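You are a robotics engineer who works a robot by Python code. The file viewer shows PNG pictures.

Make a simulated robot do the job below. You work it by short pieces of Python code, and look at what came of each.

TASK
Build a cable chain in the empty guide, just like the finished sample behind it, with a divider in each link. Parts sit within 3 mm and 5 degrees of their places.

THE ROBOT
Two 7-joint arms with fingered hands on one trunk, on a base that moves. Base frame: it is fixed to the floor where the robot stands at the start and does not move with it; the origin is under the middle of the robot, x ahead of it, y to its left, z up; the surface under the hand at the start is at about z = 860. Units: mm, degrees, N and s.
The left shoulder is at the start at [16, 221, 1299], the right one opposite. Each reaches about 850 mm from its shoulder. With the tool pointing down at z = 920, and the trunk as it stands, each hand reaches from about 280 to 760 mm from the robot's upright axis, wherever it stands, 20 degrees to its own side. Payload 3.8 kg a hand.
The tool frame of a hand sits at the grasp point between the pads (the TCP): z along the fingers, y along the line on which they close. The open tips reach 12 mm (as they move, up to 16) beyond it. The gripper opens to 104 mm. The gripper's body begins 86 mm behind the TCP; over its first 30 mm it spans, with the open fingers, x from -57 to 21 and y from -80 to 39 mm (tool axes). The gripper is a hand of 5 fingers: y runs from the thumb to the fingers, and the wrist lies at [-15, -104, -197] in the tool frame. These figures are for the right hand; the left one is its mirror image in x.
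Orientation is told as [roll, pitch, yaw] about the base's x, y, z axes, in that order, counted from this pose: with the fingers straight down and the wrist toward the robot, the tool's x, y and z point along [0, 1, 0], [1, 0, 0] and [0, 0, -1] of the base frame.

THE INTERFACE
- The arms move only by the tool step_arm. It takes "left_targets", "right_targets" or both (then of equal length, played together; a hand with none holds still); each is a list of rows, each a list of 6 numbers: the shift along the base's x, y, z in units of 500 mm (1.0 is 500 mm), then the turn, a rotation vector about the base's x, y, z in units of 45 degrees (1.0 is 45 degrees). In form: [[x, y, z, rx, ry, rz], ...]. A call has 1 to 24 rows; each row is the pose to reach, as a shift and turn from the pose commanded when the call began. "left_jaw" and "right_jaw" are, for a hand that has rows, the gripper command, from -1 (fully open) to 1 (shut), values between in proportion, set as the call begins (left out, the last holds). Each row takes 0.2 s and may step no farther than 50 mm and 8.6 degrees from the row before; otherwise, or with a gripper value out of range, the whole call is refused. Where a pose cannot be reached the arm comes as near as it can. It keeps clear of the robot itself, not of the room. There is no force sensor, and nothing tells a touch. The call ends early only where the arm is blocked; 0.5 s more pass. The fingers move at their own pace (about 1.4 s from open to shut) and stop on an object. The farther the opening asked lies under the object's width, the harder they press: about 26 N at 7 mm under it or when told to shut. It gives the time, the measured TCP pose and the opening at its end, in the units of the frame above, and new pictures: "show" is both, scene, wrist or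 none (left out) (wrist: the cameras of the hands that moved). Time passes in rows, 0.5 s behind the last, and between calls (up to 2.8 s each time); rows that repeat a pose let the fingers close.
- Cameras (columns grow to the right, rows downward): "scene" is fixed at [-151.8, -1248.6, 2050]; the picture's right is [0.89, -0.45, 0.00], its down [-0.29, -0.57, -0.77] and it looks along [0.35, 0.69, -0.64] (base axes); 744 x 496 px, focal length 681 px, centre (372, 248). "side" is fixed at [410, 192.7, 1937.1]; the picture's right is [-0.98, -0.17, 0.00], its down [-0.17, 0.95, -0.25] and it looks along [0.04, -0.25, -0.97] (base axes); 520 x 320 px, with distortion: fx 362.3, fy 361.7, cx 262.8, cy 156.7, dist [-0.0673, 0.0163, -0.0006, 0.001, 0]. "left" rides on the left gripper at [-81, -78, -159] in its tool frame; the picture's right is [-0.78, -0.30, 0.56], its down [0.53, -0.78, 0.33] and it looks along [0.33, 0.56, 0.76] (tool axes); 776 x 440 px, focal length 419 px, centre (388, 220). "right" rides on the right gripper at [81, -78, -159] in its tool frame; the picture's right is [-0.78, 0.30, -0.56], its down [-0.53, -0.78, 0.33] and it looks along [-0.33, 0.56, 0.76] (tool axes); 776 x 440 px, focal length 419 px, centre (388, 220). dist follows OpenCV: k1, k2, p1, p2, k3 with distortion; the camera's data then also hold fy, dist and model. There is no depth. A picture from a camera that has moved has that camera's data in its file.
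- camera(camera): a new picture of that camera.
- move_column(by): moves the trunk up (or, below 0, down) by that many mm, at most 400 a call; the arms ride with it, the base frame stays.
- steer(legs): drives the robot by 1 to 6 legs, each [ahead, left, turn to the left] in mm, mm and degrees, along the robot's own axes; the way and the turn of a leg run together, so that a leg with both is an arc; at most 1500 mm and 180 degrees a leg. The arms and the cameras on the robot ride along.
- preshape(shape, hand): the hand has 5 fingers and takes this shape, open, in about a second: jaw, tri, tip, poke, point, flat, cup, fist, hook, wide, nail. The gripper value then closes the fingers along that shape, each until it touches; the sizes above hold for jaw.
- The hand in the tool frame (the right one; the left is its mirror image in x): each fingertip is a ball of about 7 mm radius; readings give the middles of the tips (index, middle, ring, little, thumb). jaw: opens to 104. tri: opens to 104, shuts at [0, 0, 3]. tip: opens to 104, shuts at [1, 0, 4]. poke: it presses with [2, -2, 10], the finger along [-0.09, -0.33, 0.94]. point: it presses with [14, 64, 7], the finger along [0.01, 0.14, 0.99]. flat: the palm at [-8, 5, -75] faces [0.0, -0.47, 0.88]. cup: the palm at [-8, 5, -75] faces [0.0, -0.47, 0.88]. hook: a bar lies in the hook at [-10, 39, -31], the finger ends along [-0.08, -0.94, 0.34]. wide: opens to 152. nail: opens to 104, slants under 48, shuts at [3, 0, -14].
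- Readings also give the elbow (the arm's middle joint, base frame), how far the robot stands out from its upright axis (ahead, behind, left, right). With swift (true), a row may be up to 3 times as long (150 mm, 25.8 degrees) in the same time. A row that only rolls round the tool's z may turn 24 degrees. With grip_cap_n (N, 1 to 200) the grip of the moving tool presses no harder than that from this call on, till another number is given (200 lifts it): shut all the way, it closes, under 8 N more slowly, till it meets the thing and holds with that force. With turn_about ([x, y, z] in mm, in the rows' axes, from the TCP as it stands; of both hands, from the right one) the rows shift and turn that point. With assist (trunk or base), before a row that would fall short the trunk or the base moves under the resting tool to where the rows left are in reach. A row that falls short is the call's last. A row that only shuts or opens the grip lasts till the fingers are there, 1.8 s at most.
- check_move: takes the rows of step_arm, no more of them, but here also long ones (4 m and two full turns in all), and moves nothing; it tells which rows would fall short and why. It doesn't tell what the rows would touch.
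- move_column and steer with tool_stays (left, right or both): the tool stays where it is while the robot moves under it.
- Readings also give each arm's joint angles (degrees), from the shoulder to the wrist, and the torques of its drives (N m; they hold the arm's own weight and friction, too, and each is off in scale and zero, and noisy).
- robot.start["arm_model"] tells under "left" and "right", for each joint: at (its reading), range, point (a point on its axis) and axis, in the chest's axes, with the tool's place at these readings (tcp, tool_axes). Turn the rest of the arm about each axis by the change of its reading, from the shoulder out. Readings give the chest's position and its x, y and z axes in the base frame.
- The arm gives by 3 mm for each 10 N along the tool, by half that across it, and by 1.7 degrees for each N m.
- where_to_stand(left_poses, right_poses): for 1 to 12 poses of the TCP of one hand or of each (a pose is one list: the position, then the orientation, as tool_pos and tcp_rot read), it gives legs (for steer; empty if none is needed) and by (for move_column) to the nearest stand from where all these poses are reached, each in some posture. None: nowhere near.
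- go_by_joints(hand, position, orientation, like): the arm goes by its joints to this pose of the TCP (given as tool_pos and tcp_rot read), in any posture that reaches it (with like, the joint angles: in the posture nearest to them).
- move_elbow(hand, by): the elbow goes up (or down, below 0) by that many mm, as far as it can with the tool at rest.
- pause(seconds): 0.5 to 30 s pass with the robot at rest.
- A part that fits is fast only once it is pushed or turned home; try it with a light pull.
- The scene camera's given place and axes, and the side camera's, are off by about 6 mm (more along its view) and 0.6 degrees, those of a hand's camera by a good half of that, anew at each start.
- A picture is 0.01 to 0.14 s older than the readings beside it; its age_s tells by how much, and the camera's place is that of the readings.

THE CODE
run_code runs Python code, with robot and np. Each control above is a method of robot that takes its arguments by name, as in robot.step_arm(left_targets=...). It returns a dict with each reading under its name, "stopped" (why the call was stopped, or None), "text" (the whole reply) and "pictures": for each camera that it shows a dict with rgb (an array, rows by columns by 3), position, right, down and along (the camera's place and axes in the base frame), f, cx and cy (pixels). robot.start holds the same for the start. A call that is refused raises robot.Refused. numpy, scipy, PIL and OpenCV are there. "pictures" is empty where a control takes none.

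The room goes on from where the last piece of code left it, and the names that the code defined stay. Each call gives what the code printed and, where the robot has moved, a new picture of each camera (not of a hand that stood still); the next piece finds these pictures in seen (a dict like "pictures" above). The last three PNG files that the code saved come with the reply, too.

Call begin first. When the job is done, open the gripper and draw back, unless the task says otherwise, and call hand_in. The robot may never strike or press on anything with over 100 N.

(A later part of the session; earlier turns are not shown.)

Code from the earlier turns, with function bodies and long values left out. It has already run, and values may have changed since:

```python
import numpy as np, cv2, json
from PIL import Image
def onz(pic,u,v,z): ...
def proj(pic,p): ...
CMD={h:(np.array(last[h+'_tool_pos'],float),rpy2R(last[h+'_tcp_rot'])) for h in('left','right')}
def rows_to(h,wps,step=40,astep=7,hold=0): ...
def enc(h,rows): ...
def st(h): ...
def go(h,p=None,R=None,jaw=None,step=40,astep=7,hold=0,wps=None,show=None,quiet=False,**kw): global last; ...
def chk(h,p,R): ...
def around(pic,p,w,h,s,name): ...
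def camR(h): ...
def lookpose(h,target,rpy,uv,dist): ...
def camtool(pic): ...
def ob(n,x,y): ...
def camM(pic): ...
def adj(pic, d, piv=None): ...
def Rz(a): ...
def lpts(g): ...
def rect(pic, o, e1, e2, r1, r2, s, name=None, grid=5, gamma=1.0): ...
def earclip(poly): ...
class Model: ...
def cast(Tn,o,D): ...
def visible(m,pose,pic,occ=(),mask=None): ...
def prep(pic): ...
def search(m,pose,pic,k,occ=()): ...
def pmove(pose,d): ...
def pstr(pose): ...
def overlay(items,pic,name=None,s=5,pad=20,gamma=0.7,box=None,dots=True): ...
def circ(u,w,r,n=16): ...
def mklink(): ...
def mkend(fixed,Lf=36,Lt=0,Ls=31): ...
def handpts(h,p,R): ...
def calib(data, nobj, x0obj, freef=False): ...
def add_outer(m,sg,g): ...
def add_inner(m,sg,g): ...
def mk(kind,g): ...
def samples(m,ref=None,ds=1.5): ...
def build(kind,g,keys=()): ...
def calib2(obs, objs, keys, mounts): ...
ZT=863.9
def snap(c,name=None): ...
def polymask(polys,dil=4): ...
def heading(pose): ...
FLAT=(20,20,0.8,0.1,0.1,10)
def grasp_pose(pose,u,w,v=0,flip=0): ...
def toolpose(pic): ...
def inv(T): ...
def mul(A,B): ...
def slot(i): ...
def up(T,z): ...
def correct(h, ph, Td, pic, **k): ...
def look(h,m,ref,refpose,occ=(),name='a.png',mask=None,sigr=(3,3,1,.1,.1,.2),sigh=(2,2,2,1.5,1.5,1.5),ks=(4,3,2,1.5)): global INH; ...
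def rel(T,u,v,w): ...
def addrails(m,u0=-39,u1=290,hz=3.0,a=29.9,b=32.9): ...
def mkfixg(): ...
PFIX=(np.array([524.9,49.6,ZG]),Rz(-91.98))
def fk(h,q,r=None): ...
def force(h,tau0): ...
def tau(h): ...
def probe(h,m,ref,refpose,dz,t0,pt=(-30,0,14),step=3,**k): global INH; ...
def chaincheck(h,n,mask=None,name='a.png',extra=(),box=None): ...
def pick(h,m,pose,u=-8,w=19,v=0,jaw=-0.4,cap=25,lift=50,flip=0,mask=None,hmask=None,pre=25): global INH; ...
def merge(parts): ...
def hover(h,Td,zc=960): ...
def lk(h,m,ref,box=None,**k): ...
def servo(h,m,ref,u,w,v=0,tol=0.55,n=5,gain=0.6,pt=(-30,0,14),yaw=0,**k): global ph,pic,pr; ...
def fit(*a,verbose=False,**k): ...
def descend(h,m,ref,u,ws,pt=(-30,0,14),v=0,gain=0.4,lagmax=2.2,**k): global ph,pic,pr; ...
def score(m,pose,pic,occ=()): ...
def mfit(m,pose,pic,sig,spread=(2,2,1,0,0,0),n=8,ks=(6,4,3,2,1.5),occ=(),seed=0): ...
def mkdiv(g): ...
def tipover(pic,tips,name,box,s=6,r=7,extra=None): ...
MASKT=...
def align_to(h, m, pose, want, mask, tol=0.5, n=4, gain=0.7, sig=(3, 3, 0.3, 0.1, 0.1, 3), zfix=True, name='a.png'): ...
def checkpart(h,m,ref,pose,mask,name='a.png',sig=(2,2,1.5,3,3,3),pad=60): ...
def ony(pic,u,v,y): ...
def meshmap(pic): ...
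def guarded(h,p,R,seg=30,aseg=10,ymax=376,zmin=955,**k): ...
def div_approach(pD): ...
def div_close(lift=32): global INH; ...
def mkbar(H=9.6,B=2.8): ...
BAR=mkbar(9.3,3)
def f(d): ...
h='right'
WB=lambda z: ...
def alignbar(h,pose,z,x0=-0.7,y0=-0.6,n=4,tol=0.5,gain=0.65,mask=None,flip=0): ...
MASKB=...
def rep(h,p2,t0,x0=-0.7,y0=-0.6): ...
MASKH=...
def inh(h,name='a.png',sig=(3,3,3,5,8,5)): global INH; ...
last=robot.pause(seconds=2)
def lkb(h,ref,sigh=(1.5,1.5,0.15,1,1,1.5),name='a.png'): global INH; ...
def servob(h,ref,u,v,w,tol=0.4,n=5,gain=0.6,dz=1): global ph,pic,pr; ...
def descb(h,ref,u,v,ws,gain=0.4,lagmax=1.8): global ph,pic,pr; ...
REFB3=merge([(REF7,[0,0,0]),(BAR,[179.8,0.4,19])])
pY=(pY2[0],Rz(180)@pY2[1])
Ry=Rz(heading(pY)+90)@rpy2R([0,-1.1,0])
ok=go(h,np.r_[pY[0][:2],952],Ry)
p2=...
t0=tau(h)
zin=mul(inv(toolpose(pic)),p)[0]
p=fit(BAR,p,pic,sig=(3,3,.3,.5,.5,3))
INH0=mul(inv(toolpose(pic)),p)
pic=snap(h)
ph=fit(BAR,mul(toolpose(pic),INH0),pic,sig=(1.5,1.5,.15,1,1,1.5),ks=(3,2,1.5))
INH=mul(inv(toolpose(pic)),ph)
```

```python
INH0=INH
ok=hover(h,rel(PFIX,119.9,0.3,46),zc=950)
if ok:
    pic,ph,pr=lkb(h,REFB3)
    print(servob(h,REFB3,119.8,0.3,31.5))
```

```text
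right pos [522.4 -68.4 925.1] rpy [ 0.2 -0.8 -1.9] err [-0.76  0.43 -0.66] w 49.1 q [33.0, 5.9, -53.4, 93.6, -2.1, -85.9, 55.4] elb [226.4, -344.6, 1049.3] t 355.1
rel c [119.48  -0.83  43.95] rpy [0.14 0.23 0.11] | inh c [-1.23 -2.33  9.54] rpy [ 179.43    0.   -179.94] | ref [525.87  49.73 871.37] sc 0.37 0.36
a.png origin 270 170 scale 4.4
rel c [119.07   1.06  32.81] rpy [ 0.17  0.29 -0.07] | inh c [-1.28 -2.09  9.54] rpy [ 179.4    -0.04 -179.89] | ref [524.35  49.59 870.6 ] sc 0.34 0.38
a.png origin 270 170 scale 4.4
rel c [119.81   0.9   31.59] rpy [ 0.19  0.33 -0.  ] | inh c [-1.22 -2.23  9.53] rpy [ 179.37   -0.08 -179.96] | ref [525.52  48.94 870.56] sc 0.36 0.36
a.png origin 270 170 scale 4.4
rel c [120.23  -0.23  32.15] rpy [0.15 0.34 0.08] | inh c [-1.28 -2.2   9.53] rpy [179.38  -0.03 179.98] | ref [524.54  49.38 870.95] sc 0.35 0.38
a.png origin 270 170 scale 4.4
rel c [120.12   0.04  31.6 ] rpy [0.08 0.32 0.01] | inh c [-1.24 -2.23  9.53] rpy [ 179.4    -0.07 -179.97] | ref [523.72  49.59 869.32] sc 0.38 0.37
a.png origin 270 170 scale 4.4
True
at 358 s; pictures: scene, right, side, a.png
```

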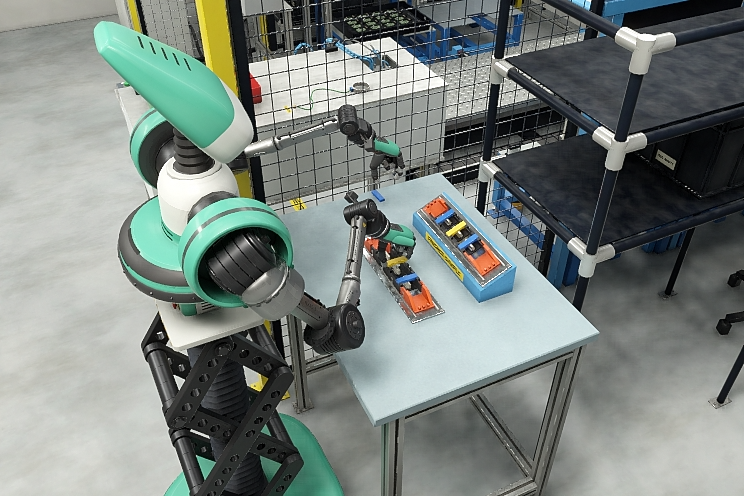

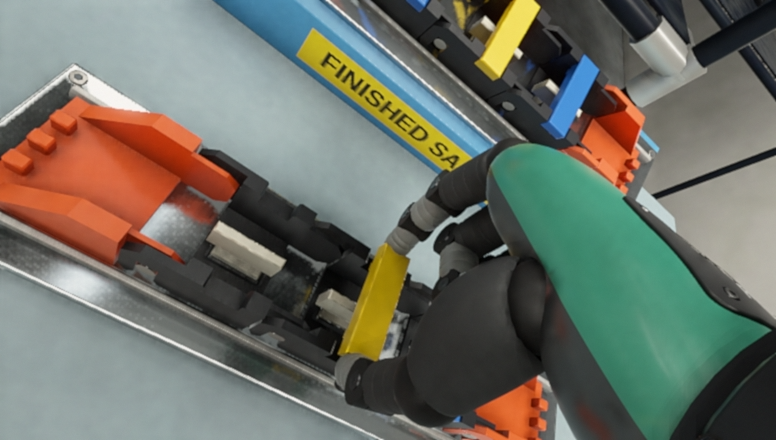

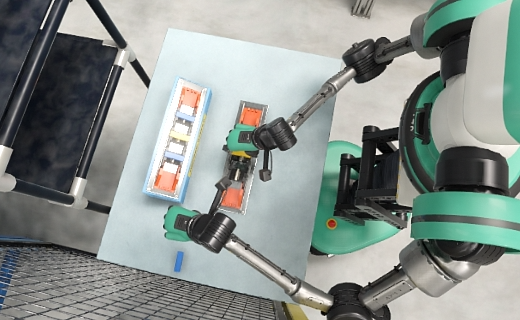

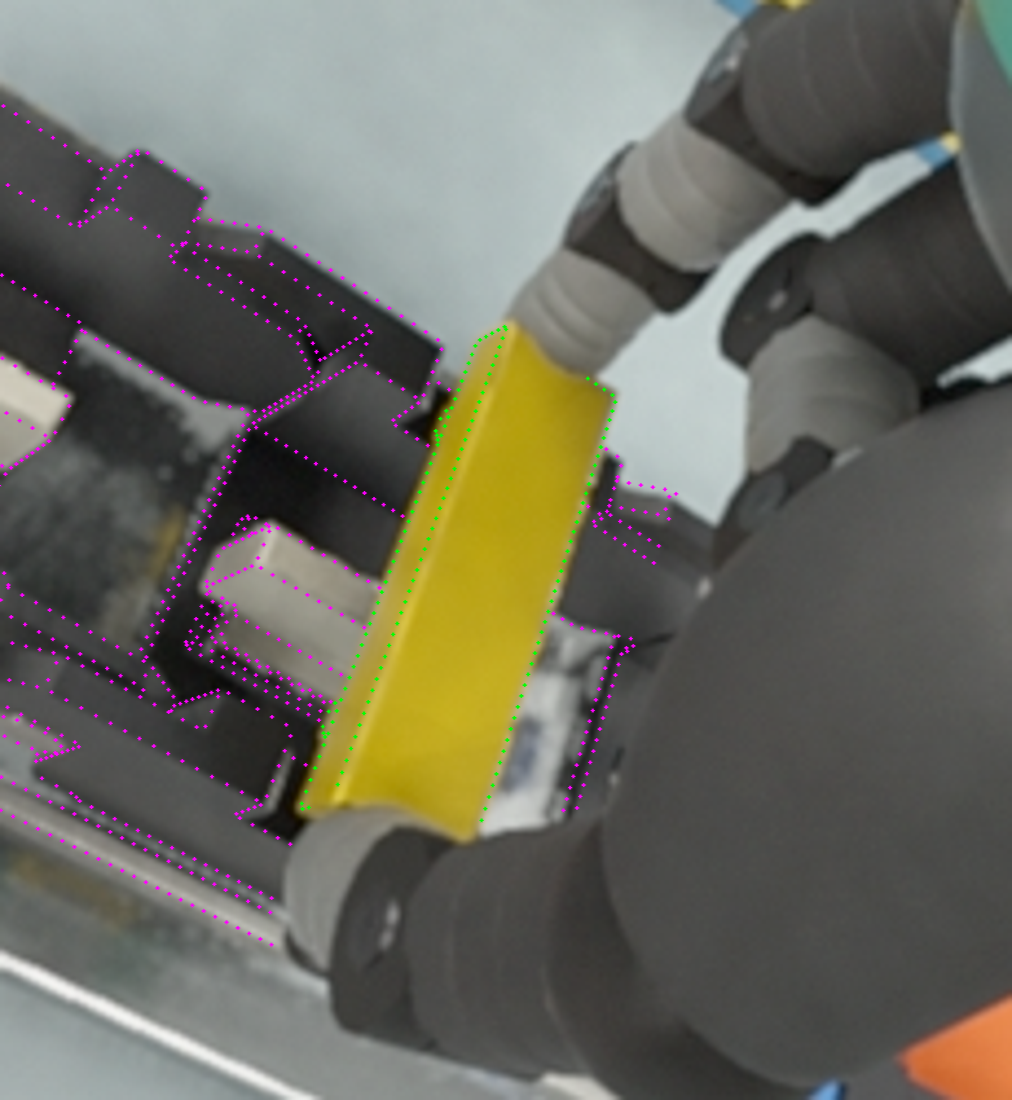

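```python
t00=tau(h)
ok=descb(h,REFB3,119.8,0.3,[27.5,25,23,21,19.5])
if ok:
    for dz in (-1.5,-1.5,-1.5):
        go(h,CMD[h][0]+[0,0,dz],step=3,quiet=True);pic,ph,pr=lkb(h,REFB3);print('   F',force(h,t00),last[h+'_gripper_width'],last[h+'_fingertips'][0],last[h+'_fingertips'][4])
```

```text
rel c [120.02   1.2   27.51] rpy [ 0.09  0.31 -0.01] | inh c [-1.28 -2.1   9.53] rpy [ 179.36   -0.02 -179.92] | ref [524.29  50.19 869.53] sc 0.38 0.38
a.png origin 270 170 scale 4.4
   want 27.5 F [-0.04 -0.71 -0.36]
rel c [119.81   0.51  24.77] rpy [0.06 0.23 0.07] | inh c [-1.28 -2.06  9.53] rpy [179.34  -0.07 179.96] | ref [525.5   48.92 869.89] sc 0.39 0.38
a.png origin 270 170 scale 4.4
   want 25 F [-0.52  0.13  0.34]
rel c [120.8    1.21  22.27] rpy [0.14 0.22 0.07] | inh c [-1.26 -1.81  9.54] rpy [179.34   0.02 179.97] | ref [525.57  49.83 870.44] sc 0.39 0.36
a.png origin 270 170 scale 4.4
   want 23 F [-1.32 -0.42  1.15]
rel c [120.37   0.78  21.31] rpy [ 0.11  0.05 -0.15] | inh c [-1.43 -1.64  9.53] rpy [ 179.38    0.2  -179.83] | ref [524.57  47.74 870.17] sc 0.40 0.37
a.png origin 270 170 scale 4.4
   want 21 F [-2.59 -0.8   1.44]
rel c [120.09   0.7   19.67] rpy [ 0.12  0.18 -0.02] | inh c [-1.34 -1.65  9.54] rpy [ 179.36    0.1  -179.95] | ref [525.5   49.99 870.73] sc 0.32 0.36
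a.png origin 270 170 scale 4.4
   want 19.5 F [-1.03 -0.23  0.89]
rel c [120.06   0.67  18.73] rpy [0.2  0.16 0.13] | inh c [-1.39 -1.86  9.53] rpy [179.42   0.12 179.89] | ref [523.44  50.03 871.62] sc 0.32 0.36
a.png origin 270 170 scale 4.4
   F [-1.61 -0.23  0.66] 49.1 [-0.1, 31.1, 4.4] [-0.6, -34.8, 2.8]
rel c [120.02   0.77  18.44] rpy [0.19 0.17 0.17] | inh c [-1.4  -1.84  9.54] rpy [179.42   0.12 179.86] | ref [523.43  50.15 871.57] sc 0.36 0.37
a.png origin 270 170 scale 4.4
   F [-0.01  0.53 -2.4 ] 49.1 [-0.1, 31.1, 4.4] [-0.6, -34.8, 2.8]
rel c [120.39   0.99  18.25] rpy [0.17 0.22 0.14] | inh c [-1.81 -1.67  9.53] rpy [179.39   0.07 179.88] | ref [523.39  50.16 871.58] sc 0.35 0.36
a.png origin 270 170 scale 4.4
   F [ 0.33  1.15 -4.46] 49.1 [-0.1, 31.1, 4.4] [-0.6, -34.8, 2.8]
at 362 s; pictures: scene, right, side, a.png
```

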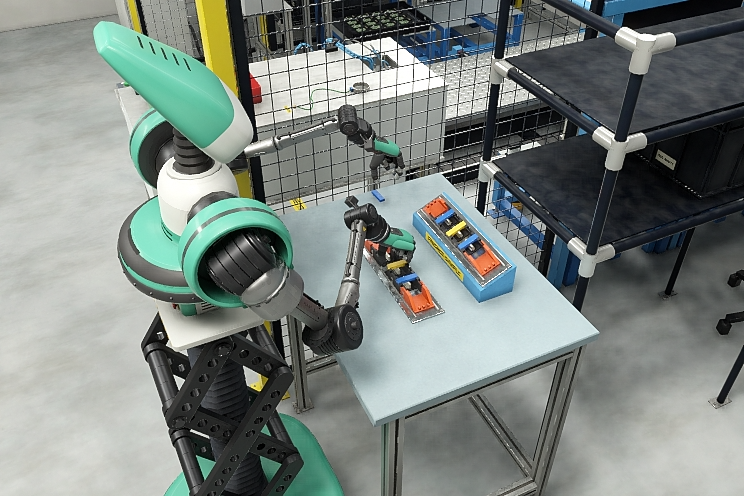

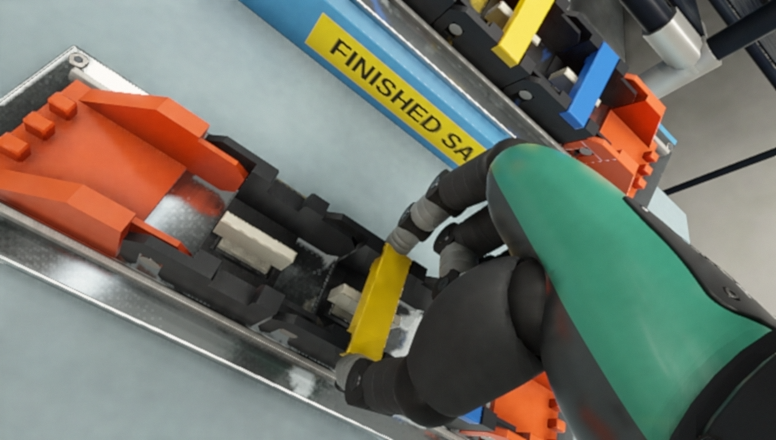

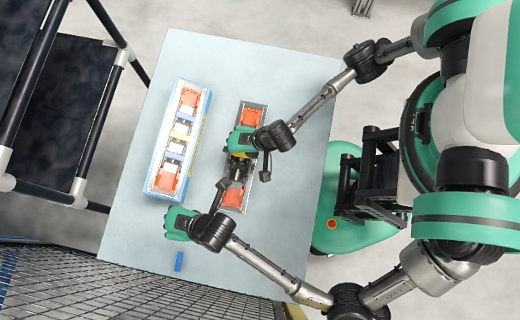

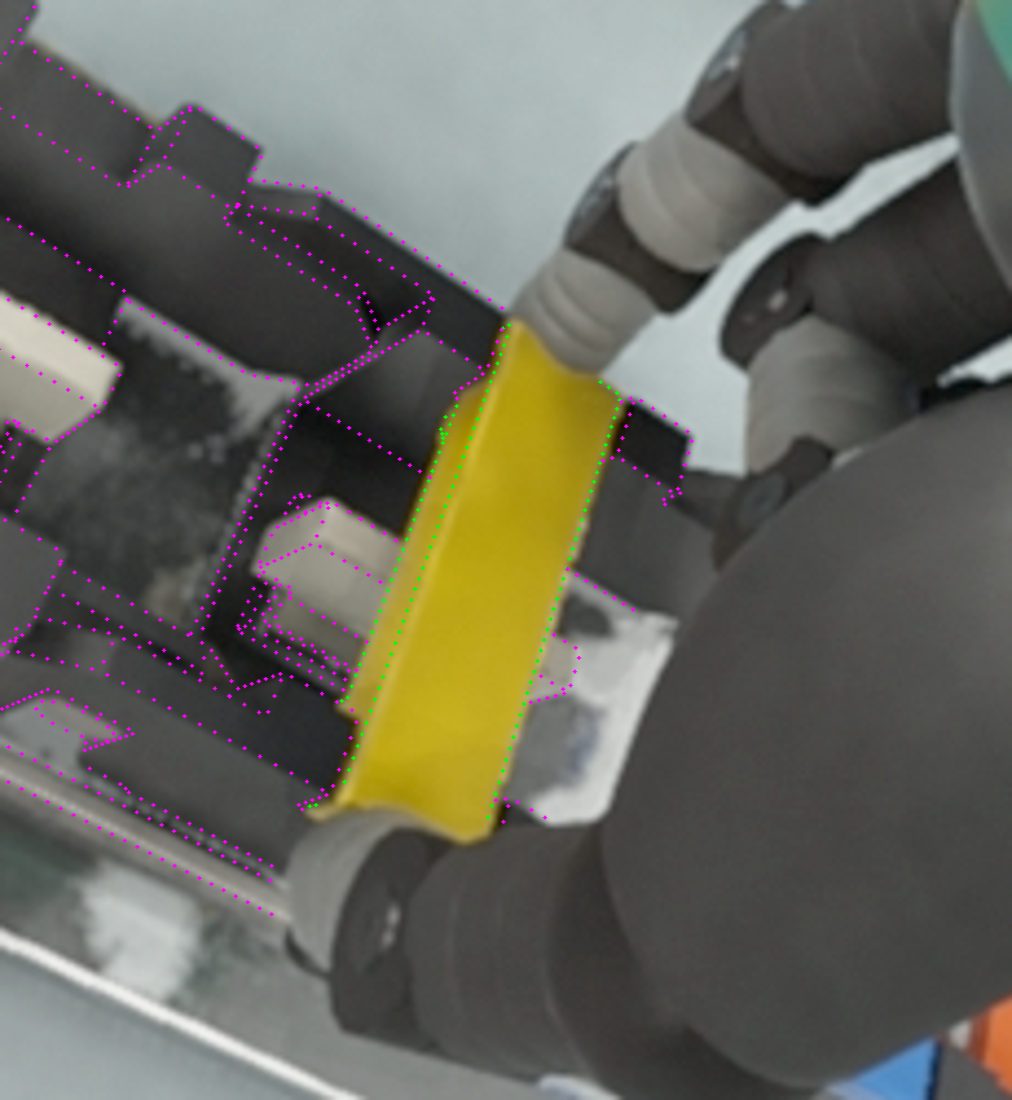

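```python
go(h,CMD[h][0]+[0,0,2.5],step=2,quiet=True);print('   F',force(h,t00))
go(h,jaw=-0.36,hold=3,quiet=True)
go(h,CMD[h][0]+[0,0,25],step=8)
r2=checkpart(h,BAR,REFB3,(np.array([119.9,0.3,19]),np.eye(3)),MASKB[h],sig=(2,2,1,2,2,2),pad=70)
chaincheck(h,2,mask=MASKB[h],name=None);
REFB2=merge([(REFB3,[0,0,0]),(BAR,[119.9,0.3,19])])
```

```text
F [ 0.06  0.36 -1.08]
right pos [523.1 -69.2 923.5] rpy [ 0.4 -0.9 -1.9] err [ 0.66 -0.66  0.19] w 69.9 q [33.1, 6.1, -53.6, 93.3, -1.9, -85.5, 55.7] elb [224.6, -343.2, 1050.0] t 365.6
scores [np.float64(0.48), np.float64(0.48), np.float64(0.48), np.float64(0.48), np.float64(0.47)] c [520.87 -71.49 889.78] rpy [  0.64  -0.95 -92.01]
rel c [120.42   0.    19.11] rpy [ 0.61 -0.95  0.24]
a.png origin 256 246 scale 7
1 c [59.84 -0.17  0.01] rpy [-0.19 -0.64 -0.01]
2 c [119.78  -0.62  -0.03] rpy [-0.15 -0.14  0.2 ]
at 366 s; pictures: scene, right, side, a.png
```

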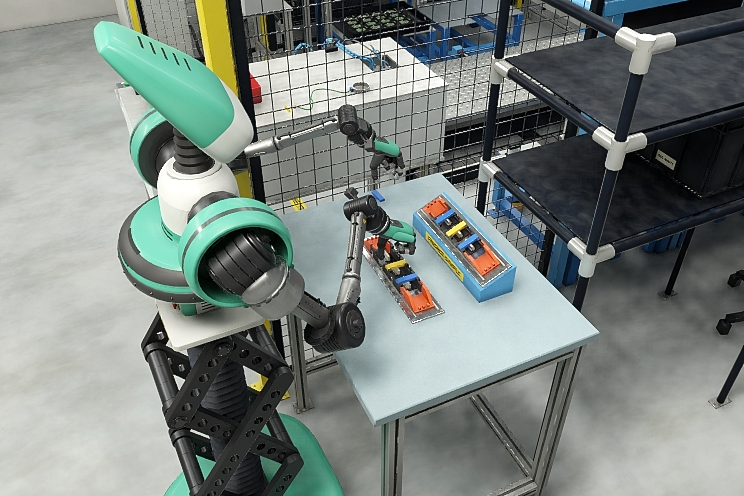

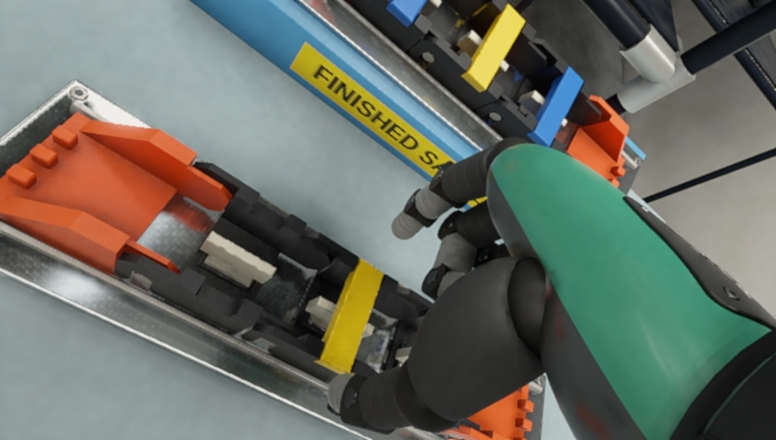

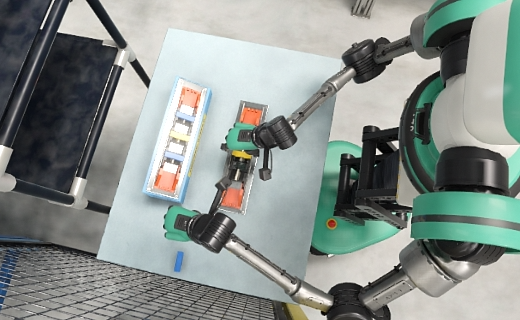

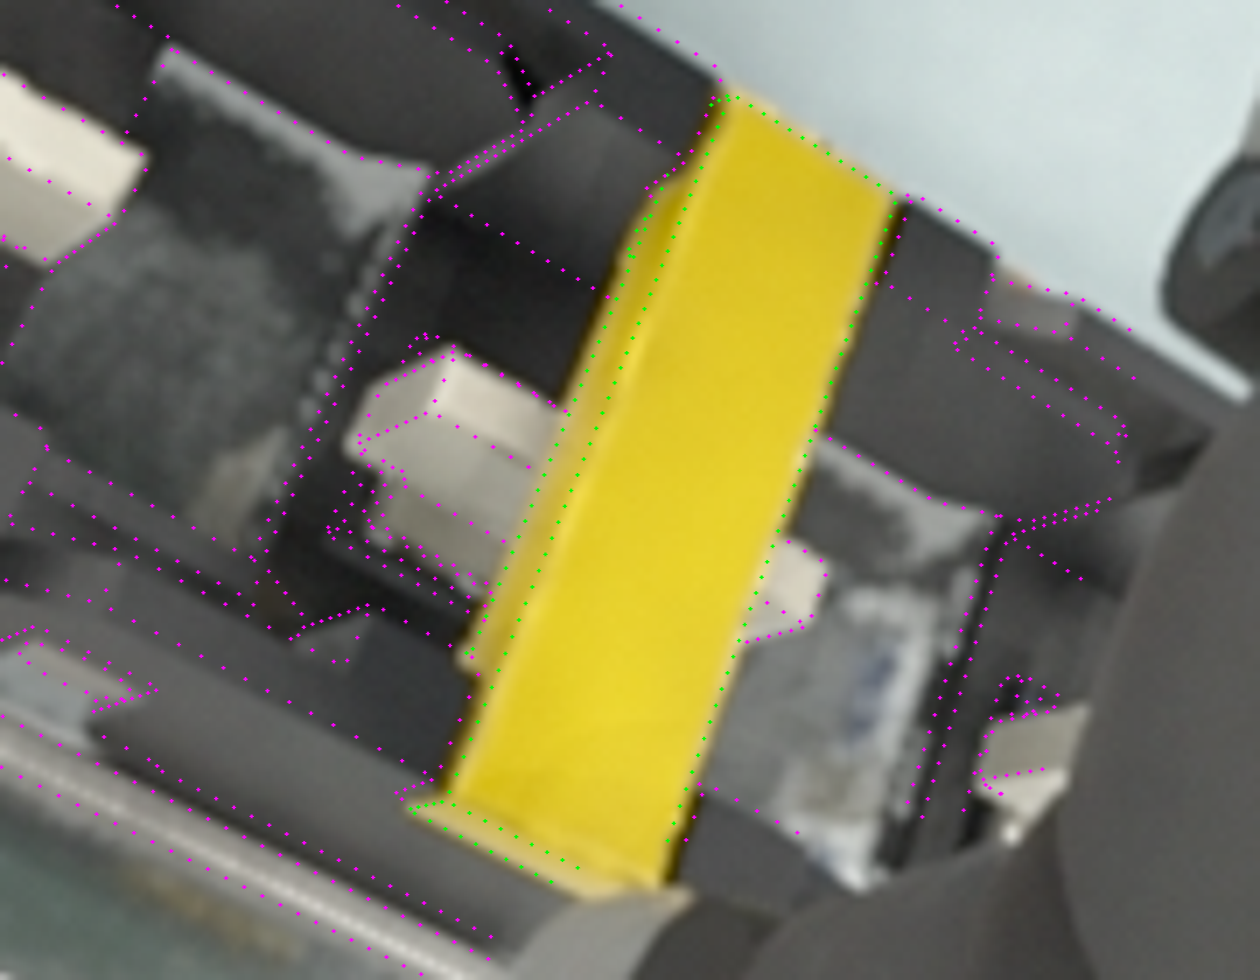

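```python
go(h,CMD[h][0]+[0,0,40],quiet=True)
go(h,[440,-330,965],[0,0,5])
h='left'
print(chk(h,[642,262,880],[0,0,0]))
guarded(h,[625,235,960],[0,0,0])
pl=snap(h);Image.fromarray(pl['rgb']).save('a.png')
```

```text
right pos [ 440.  -328.9  965.4] rpy [ 0.3 -0.1  5.2] err [0.  1.1 0.4] w 69.9 q [3.7, 56.3, -21.0, 132.3, 29.3, -72.0, 42.5] elb [92.9, -573.5, 1121.6] t 368.2
every row is in reach
left fingertips at the last pose, as now bent (base frame): [[671.0, 261.0, 878.0], [638.0, 269.0, 929.0], [635.0, 285.0, 938.0], [634.0, 296.0, 944.0], [613.0, 260.0, 879.0]]
[614. 171. 994.] elbow [204.8, 292.0, 1115.5] ymax 371
[618. 192. 982.] elbow [201.2, 293.6, 1116.8] ymax 374
[621. 214. 971.] elbow [198.8, 297.7, 1117.9] ymax 376
[625. 235. 960.] elbow [199.8, 299.2, 1117.2] ymax 376
left pos [625.2 233.3 962.6] rpy [-0.1  0.1  0.2] err [ 0.2 -1.7  2.6] w 44.0 q [33.0, 43.5, -23.1, 84.4, 41.0, -64.9, 14.2] elb [199.8, 299.2, 1117.2] t 371.6
at 372 s; pictures: scene, right, left, side, a.png
```

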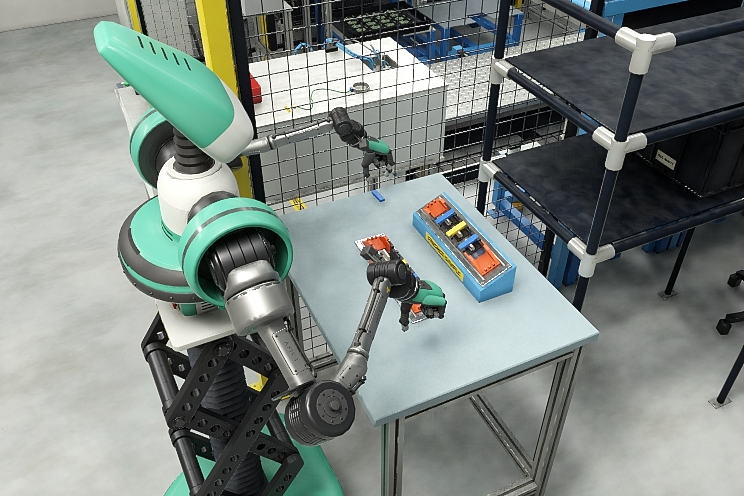

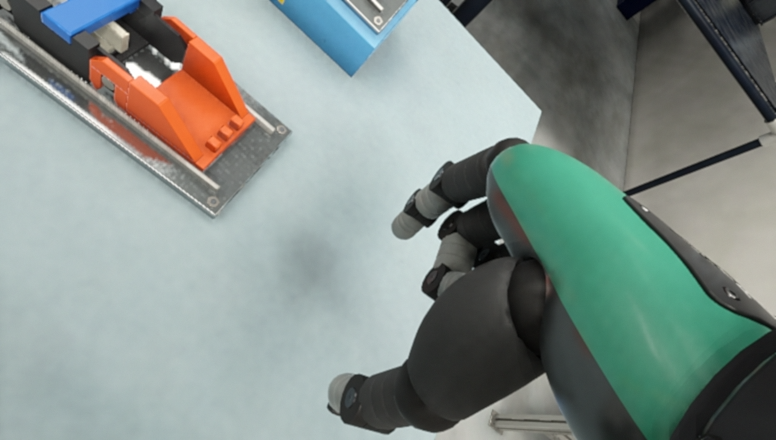

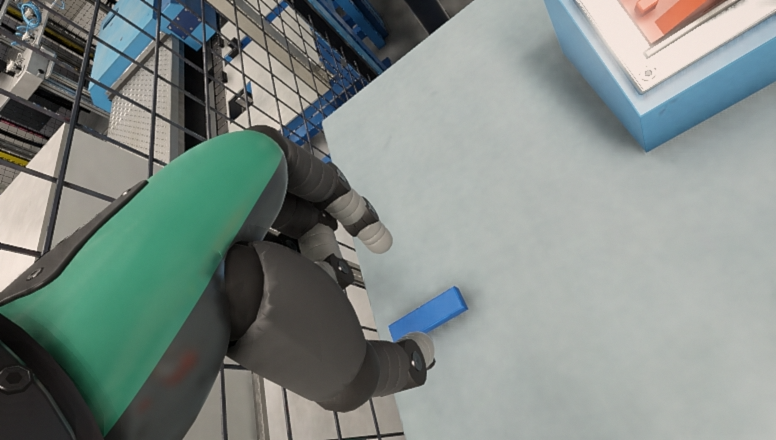

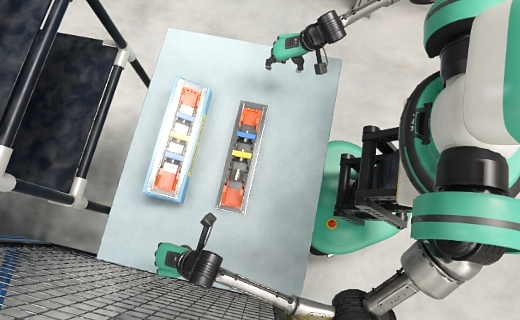

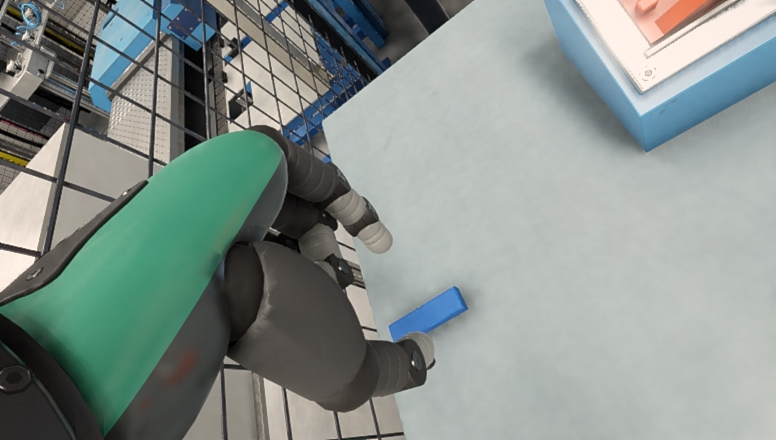

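```python
last=robot.move_elbow(hand='left',by=-45);print(st(h),last['stands out'],last['robot x, y, heading'],last['stopped'])
pic=snap(h);pic['mask']=MASKT[h]
a=onz(pl,457,296,ZT+9.3);b=onz(pl,394,333,ZT+9.3);c=(a+b)/2;print(a,b,np.linalg.norm(a-b))
hd=np.degrees(np.arctan2(*(b-a)[1::-1]))-90
pic['mask']=polymask([[(393,232),(385,252),(360,245),(352,290),(366,340),(395,342),(410,333),(428,333),(436,345),(434,385),(380,440),(0,440),(0,280),(250,120),(345,170)]],dil=2)
MASKW={'left':pic['mask']}
pL=mfit(BAR,(np.r_[c[:2],ZT],Rz(hd)),pic,FLAT,spread=(1,1,0,0,0,2))
overlay([(BAR,pL)],pic,'a.png');print(last['left_fingertips'])
```

```text
left pos [624.8 233.1 962.5] rpy [-0.1  0.   0.2] err [-0.2 -1.9  2.5] w 44.0 q [28.4, 29.6, -5.7, 84.6, 29.3, -72.4, 2.8] elb [203.0, 250.2, 1075.6] t 372.6 [634.0, 365.0, 426.0, 537.0] [43.7, -112.0, -0.1] None
[643.36 238.44 873.2 ] [642.34 290.58 873.2 ] 52.152296191472686
scores [np.float64(0.75), np.float64(0.75), np.float64(0.75), np.float64(0.75), np.float64(0.75), np.float64(0.75), np.float64(0.75), np.float64(0.75)] c [641.66 265.29 863.79] rpy [-0.    0.    1.51]
a.png origin 367 265 scale 5
[[-0.2, 28.5, 3.7], [8.9, -4.3, -47.0], [25.3, -7.3, -55.5], [35.5, -8.2, -61.5], [-0.5, -29.7, 2.8]]
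at 373 s; pictures: scene, side, a.png
```

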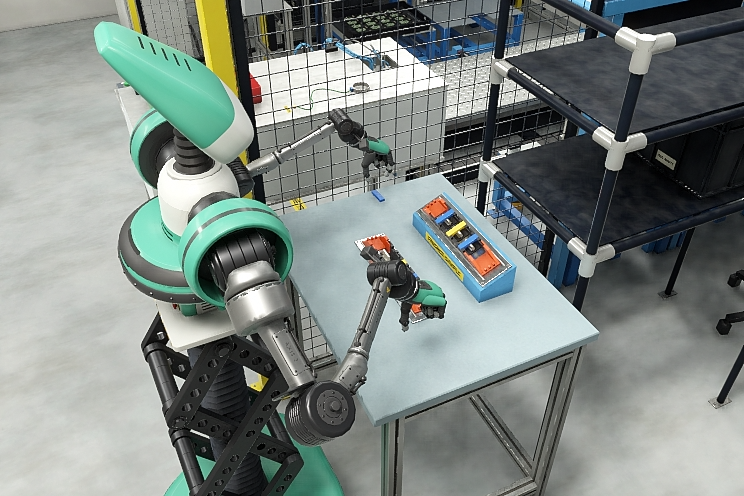

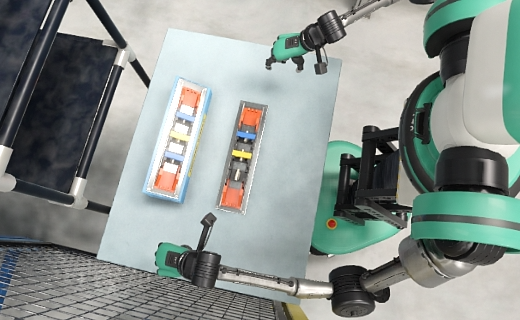

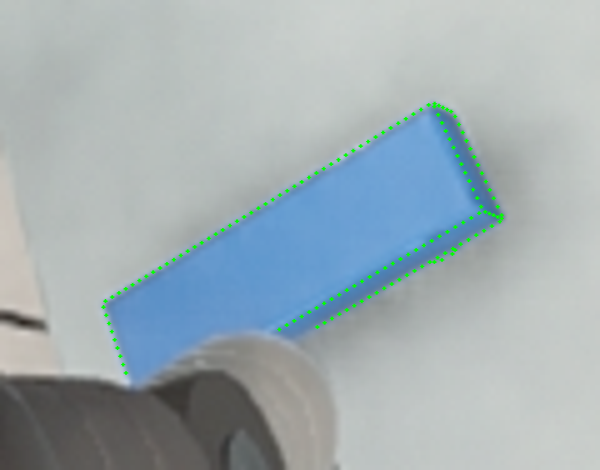

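```python
print(chk(h,[400,-20,875],[0,0,-75]));print(chk('right',[400,-20,875],[0,0,15]));print(chk('right',slot(1)[0]+[0,0,28],[0,0,-2]))
ok=guarded(h,[pL[0][0],pL[0][1]-1.3,ZT+32],[0,-0.8,1.5],seg=30)
MASKB['left']=MASKW['left']
if ok: p2,pic=alignbar(h,pL,20,x0=1.3,y0=-0.6,flip=-90)
```

```text
every row is in reach
left fingertips at the last pose, as now bent (base frame): [[408.0, -50.0, 874.0], [408.0, -16.0, 925.0], [422.0, -8.0, 934.0], [433.0, -5.0, 940.0], [393.0, 6.0, 875.0]]
every row is in reach
right fingertips at the last pose, as now bent (base frame): [[440.0, -9.0, 872.0], [398.0, -30.0, 922.0], [400.0, -46.0, 930.0], [401.0, -57.0, 937.0], [358.0, -31.0, 872.0]]
every row is in reach
right fingertips at the last pose, as now bent (base frame): [[565.0, -12.0, 895.0], [518.0, -19.0, 946.0], [515.0, -35.0, 954.0], [513.0, -46.0, 961.0], [480.0, -9.0, 896.0]]
[631. 245. 939.] elbow [203.3, 246.6, 1075.3] ymax 311
[636. 254. 917.] elbow [203.6, 245.9, 1074.4] ymax 319
[642. 264. 896.] elbow [206.4, 239.5, 1072.5] ymax 329
left pos [640.9 263.7 895.8] rpy [ 0.  -0.8  1.5] err [-0.76 -0.29 -0.1 ] w 44.0 q [29.4, 28.1, -6.4, 70.7, 29.6, -60.2, -2.5] elb [206.4, 239.5, 1072.5] t 375.4
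part c [641.84 264.4  863.77] rpy [-0.   0.   1.5] sc 0.57 e [  0.49   0.23 -10.27] dyaw 0.0
part c [641.94 264.81 863.87] rpy [0.  0.  1.5] sc 0.56 e [ 0.38  0.71 -3.59] dyaw 0.0
part c [642.07 264.61 863.8 ] rpy [-0.    0.    1.58] sc 0.57 e [-0.13  0.36 -0.16] dyaw 0.2
a.png origin 311 205 scale 5
at 377 s; pictures: scene, left, side, a.png
```

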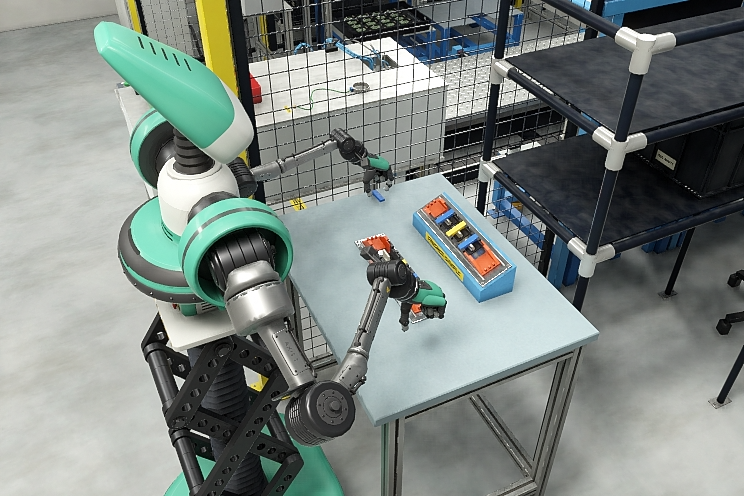

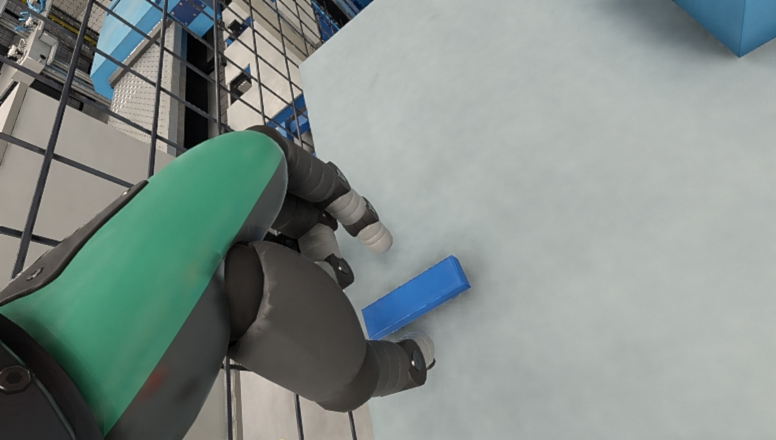

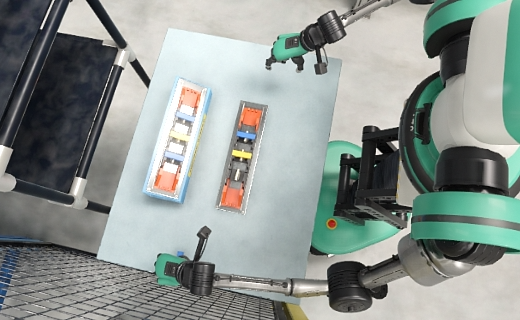

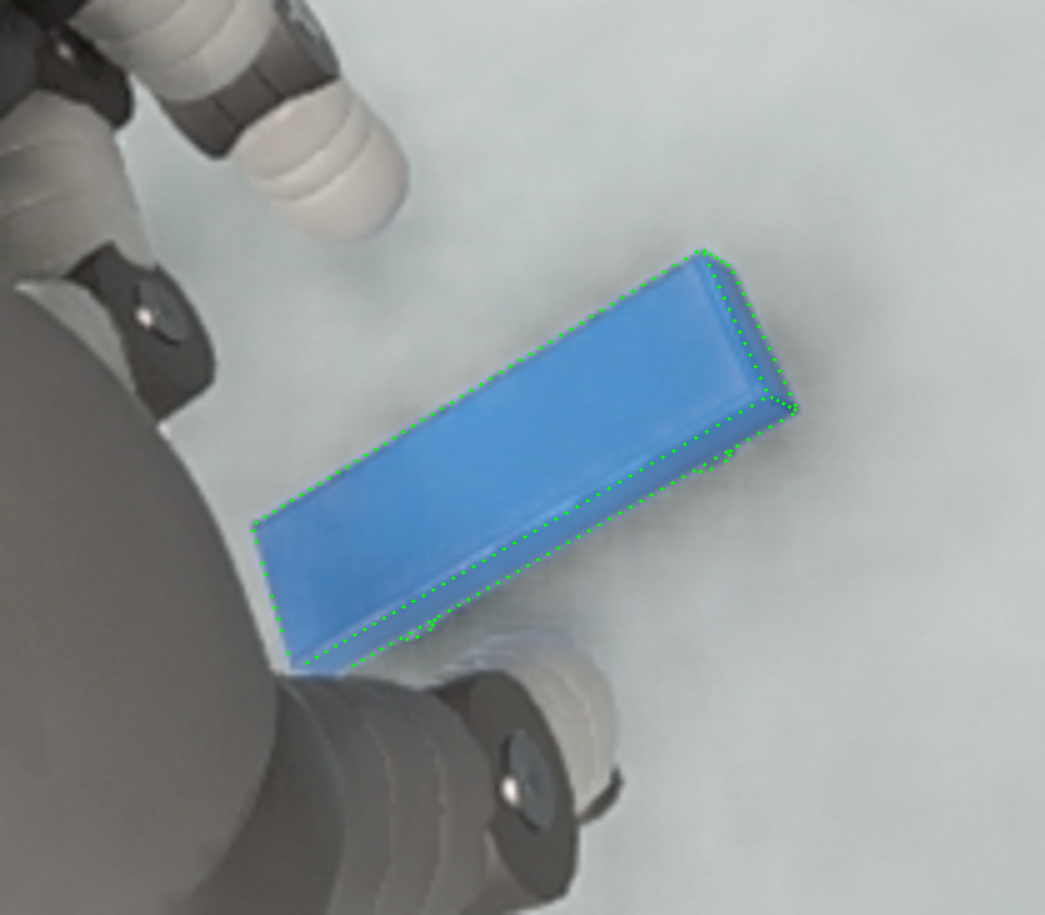

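```python
go(h,jaw=0.35,hold=2,quiet=True)
MASKB['left']=polymask([[(396,240),(392,260),(365,258),(352,290),(366,335),(392,332),(405,320),(425,322),(434,340),(434,385),(380,440),(0,440),(0,280),(250,120),(345,170)]],dil=2)
t0=tau(h)
for dz in (-9,-2.5,-1.5):
    go(h,CMD[h][0]+[0,0,dz],step=4,quiet=True);pic,p=rep(h,p2,t0,x0=1.3)
overlay([(BAR,p)],pic,'a.png',pad=50);
```

```text
[642.22 264.61 875.81] mid-part [ 0.08 -0.22 12.72] px [411.71 298.57] F [ 2.53  0.11 -1.84] [0.7, 23.4, 4.5] [0.3, -23.9, 3.2]
[642.22 264.61 873.31] mid-part [0.51 0.01 9.7 ] px [409.06 297.89] F [ 1.94 -0.07 -1.11] [0.7, 23.4, 4.5] [0.3, -23.9, 3.2]
[642.22 264.61 871.81] mid-part [ 0.13 -0.9   8.13] px [405.58 297.41] F [ 3.45 -0.   -1.83] [0.7, 23.4, 4.5] [0.3, -23.9, 3.2]
a.png origin 309 198 scale 5
at 380 s; pictures: scene, left, side, a.png
```

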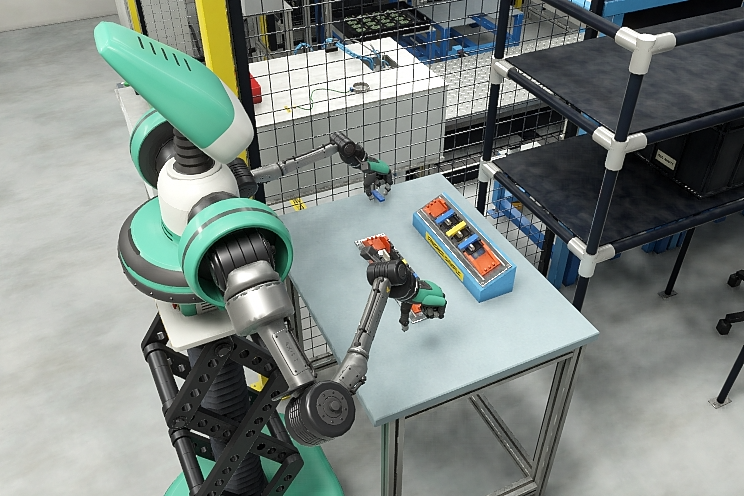

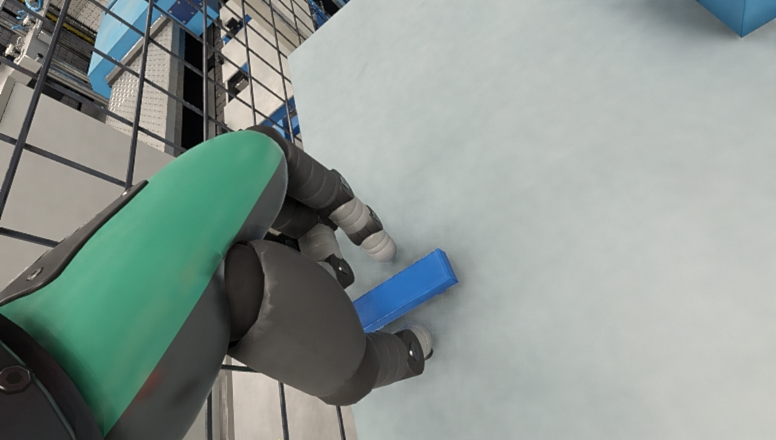

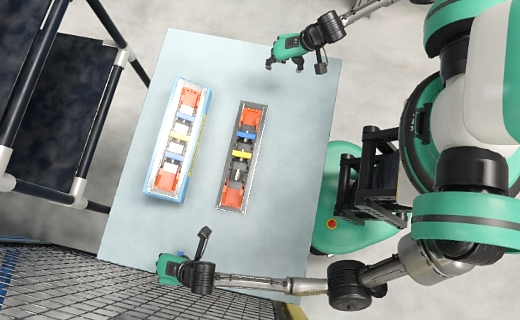

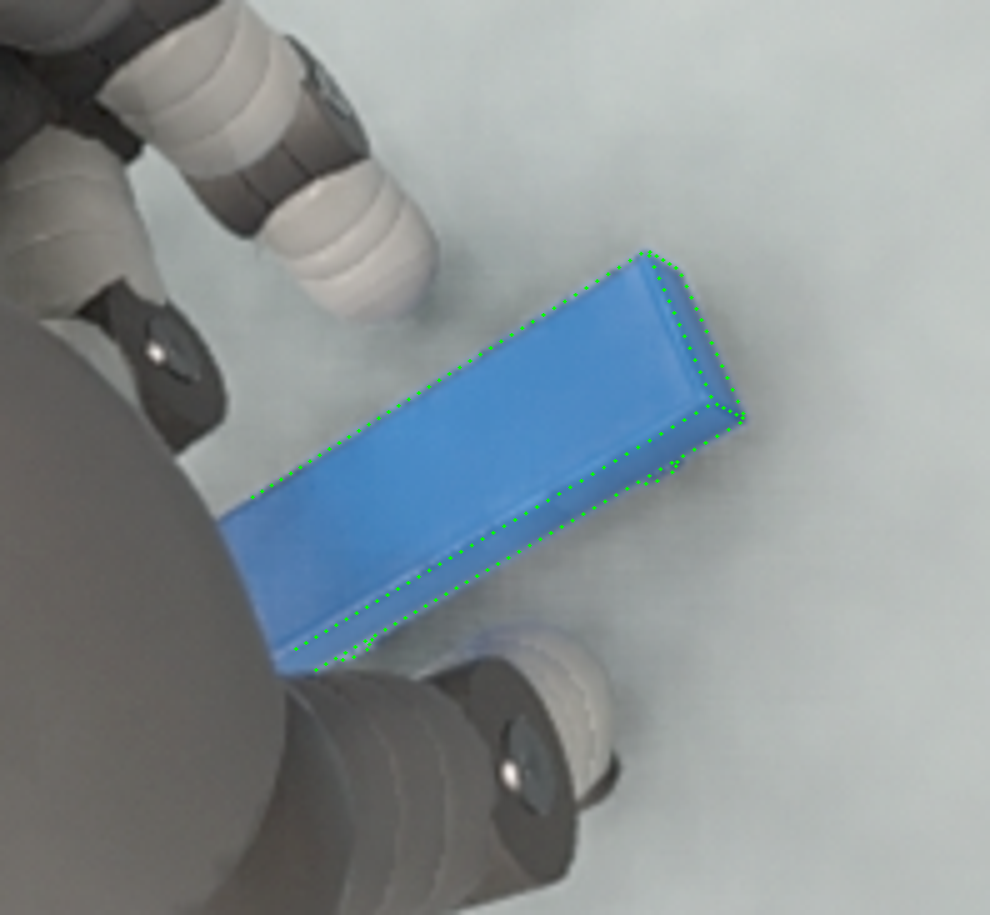

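```python
go(h,CMD[h][0]+[0,0.5,-1.7],step=4,quiet=True);pic,p=rep(h,p2,t0,x0=1.3)
go(h,jaw=1,hold=3,grip_cap_n=8);print(last[h+'_fingertips'])
MASKH['left']=polymask([[(402,255),(402,272),(385,280),(365,270),(352,290),(366,325),(385,318),(398,303),(420,305),(430,325),(430,375),(380,440),(0,440),(0,280),(250,120),(345,170)]],dil=2)
pic=snap(h);pic['mask']=MASKH[h];p=fit(BAR,p,pic,sig=(3,3,.3,.5,.5,4));INH0=mul(inv(toolpose(pic)),p);print(pstr(INH0),proj(pic,p[0]))
overlay([(BAR,p)],pic,'b.png',box=(335,230,475,350),s=6)
go(h,CMD[h][0]+[0,0,32],step=8)
pic=snap(h);pic['mask']=MASKH[h];ph=fit(BAR,mul(toolpose(pic),INH0),pic,sig=(1.5,1.5,.3,3,3,3),ks=(3,2,1.5));INH=mul(inv(toolpose(pic)),ph);print(pstr(INH),proj(pic,ph[0]))
overlay([(BAR,ph)],pic,'a.png',box=(335,230,475,350),s=6);
```

```text
[642.22 265.11 870.11] mid-part [-0.09  0.29  5.96] px [405.   294.97] F [-0.22  0.37 -0.45] [-0.2, 22.9, 3.6] [0.3, -23.9, 3.2]
left pos [642.9 263.7 873.1] rpy [-0.1 -0.7  1.4] err [ 0.68 -1.41  2.99] w 12.6 q [29.4, 27.1, -6.9, 66.7, 29.5, -56.4, -3.9] elb [207.7, 238.2, 1074.8] t 382.3
[[-0.6, 12.1, 4.2], [8.9, -4.3, -47.0], [25.3, -7.3, -55.5], [35.8, -8.3, -62.3], [0.4, -16.3, 3.5]]
c [ 1.13 -1.27  9.64] rpy [-179.95   -0.67   90.38] [405.48 296.41]
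b.png origin 335 230 scale 6
left pos [640.2 264.  904.6] rpy [-0.1 -0.7  1.4] err [-2.02 -1.11  2.49] w 13.0 q [29.5, 28.4, -6.2, 71.6, 29.7, -61.2, -2.2] elb [208.1, 242.8, 1077.7] t 383.5
c [ 1.32 -1.11  9.64] rpy [-179.37   -0.83   90.23] [405.05 296.3 ]
a.png origin 335 230 scale 6
at 383 s; pictures: scene, left, side, b.png, a.png
```

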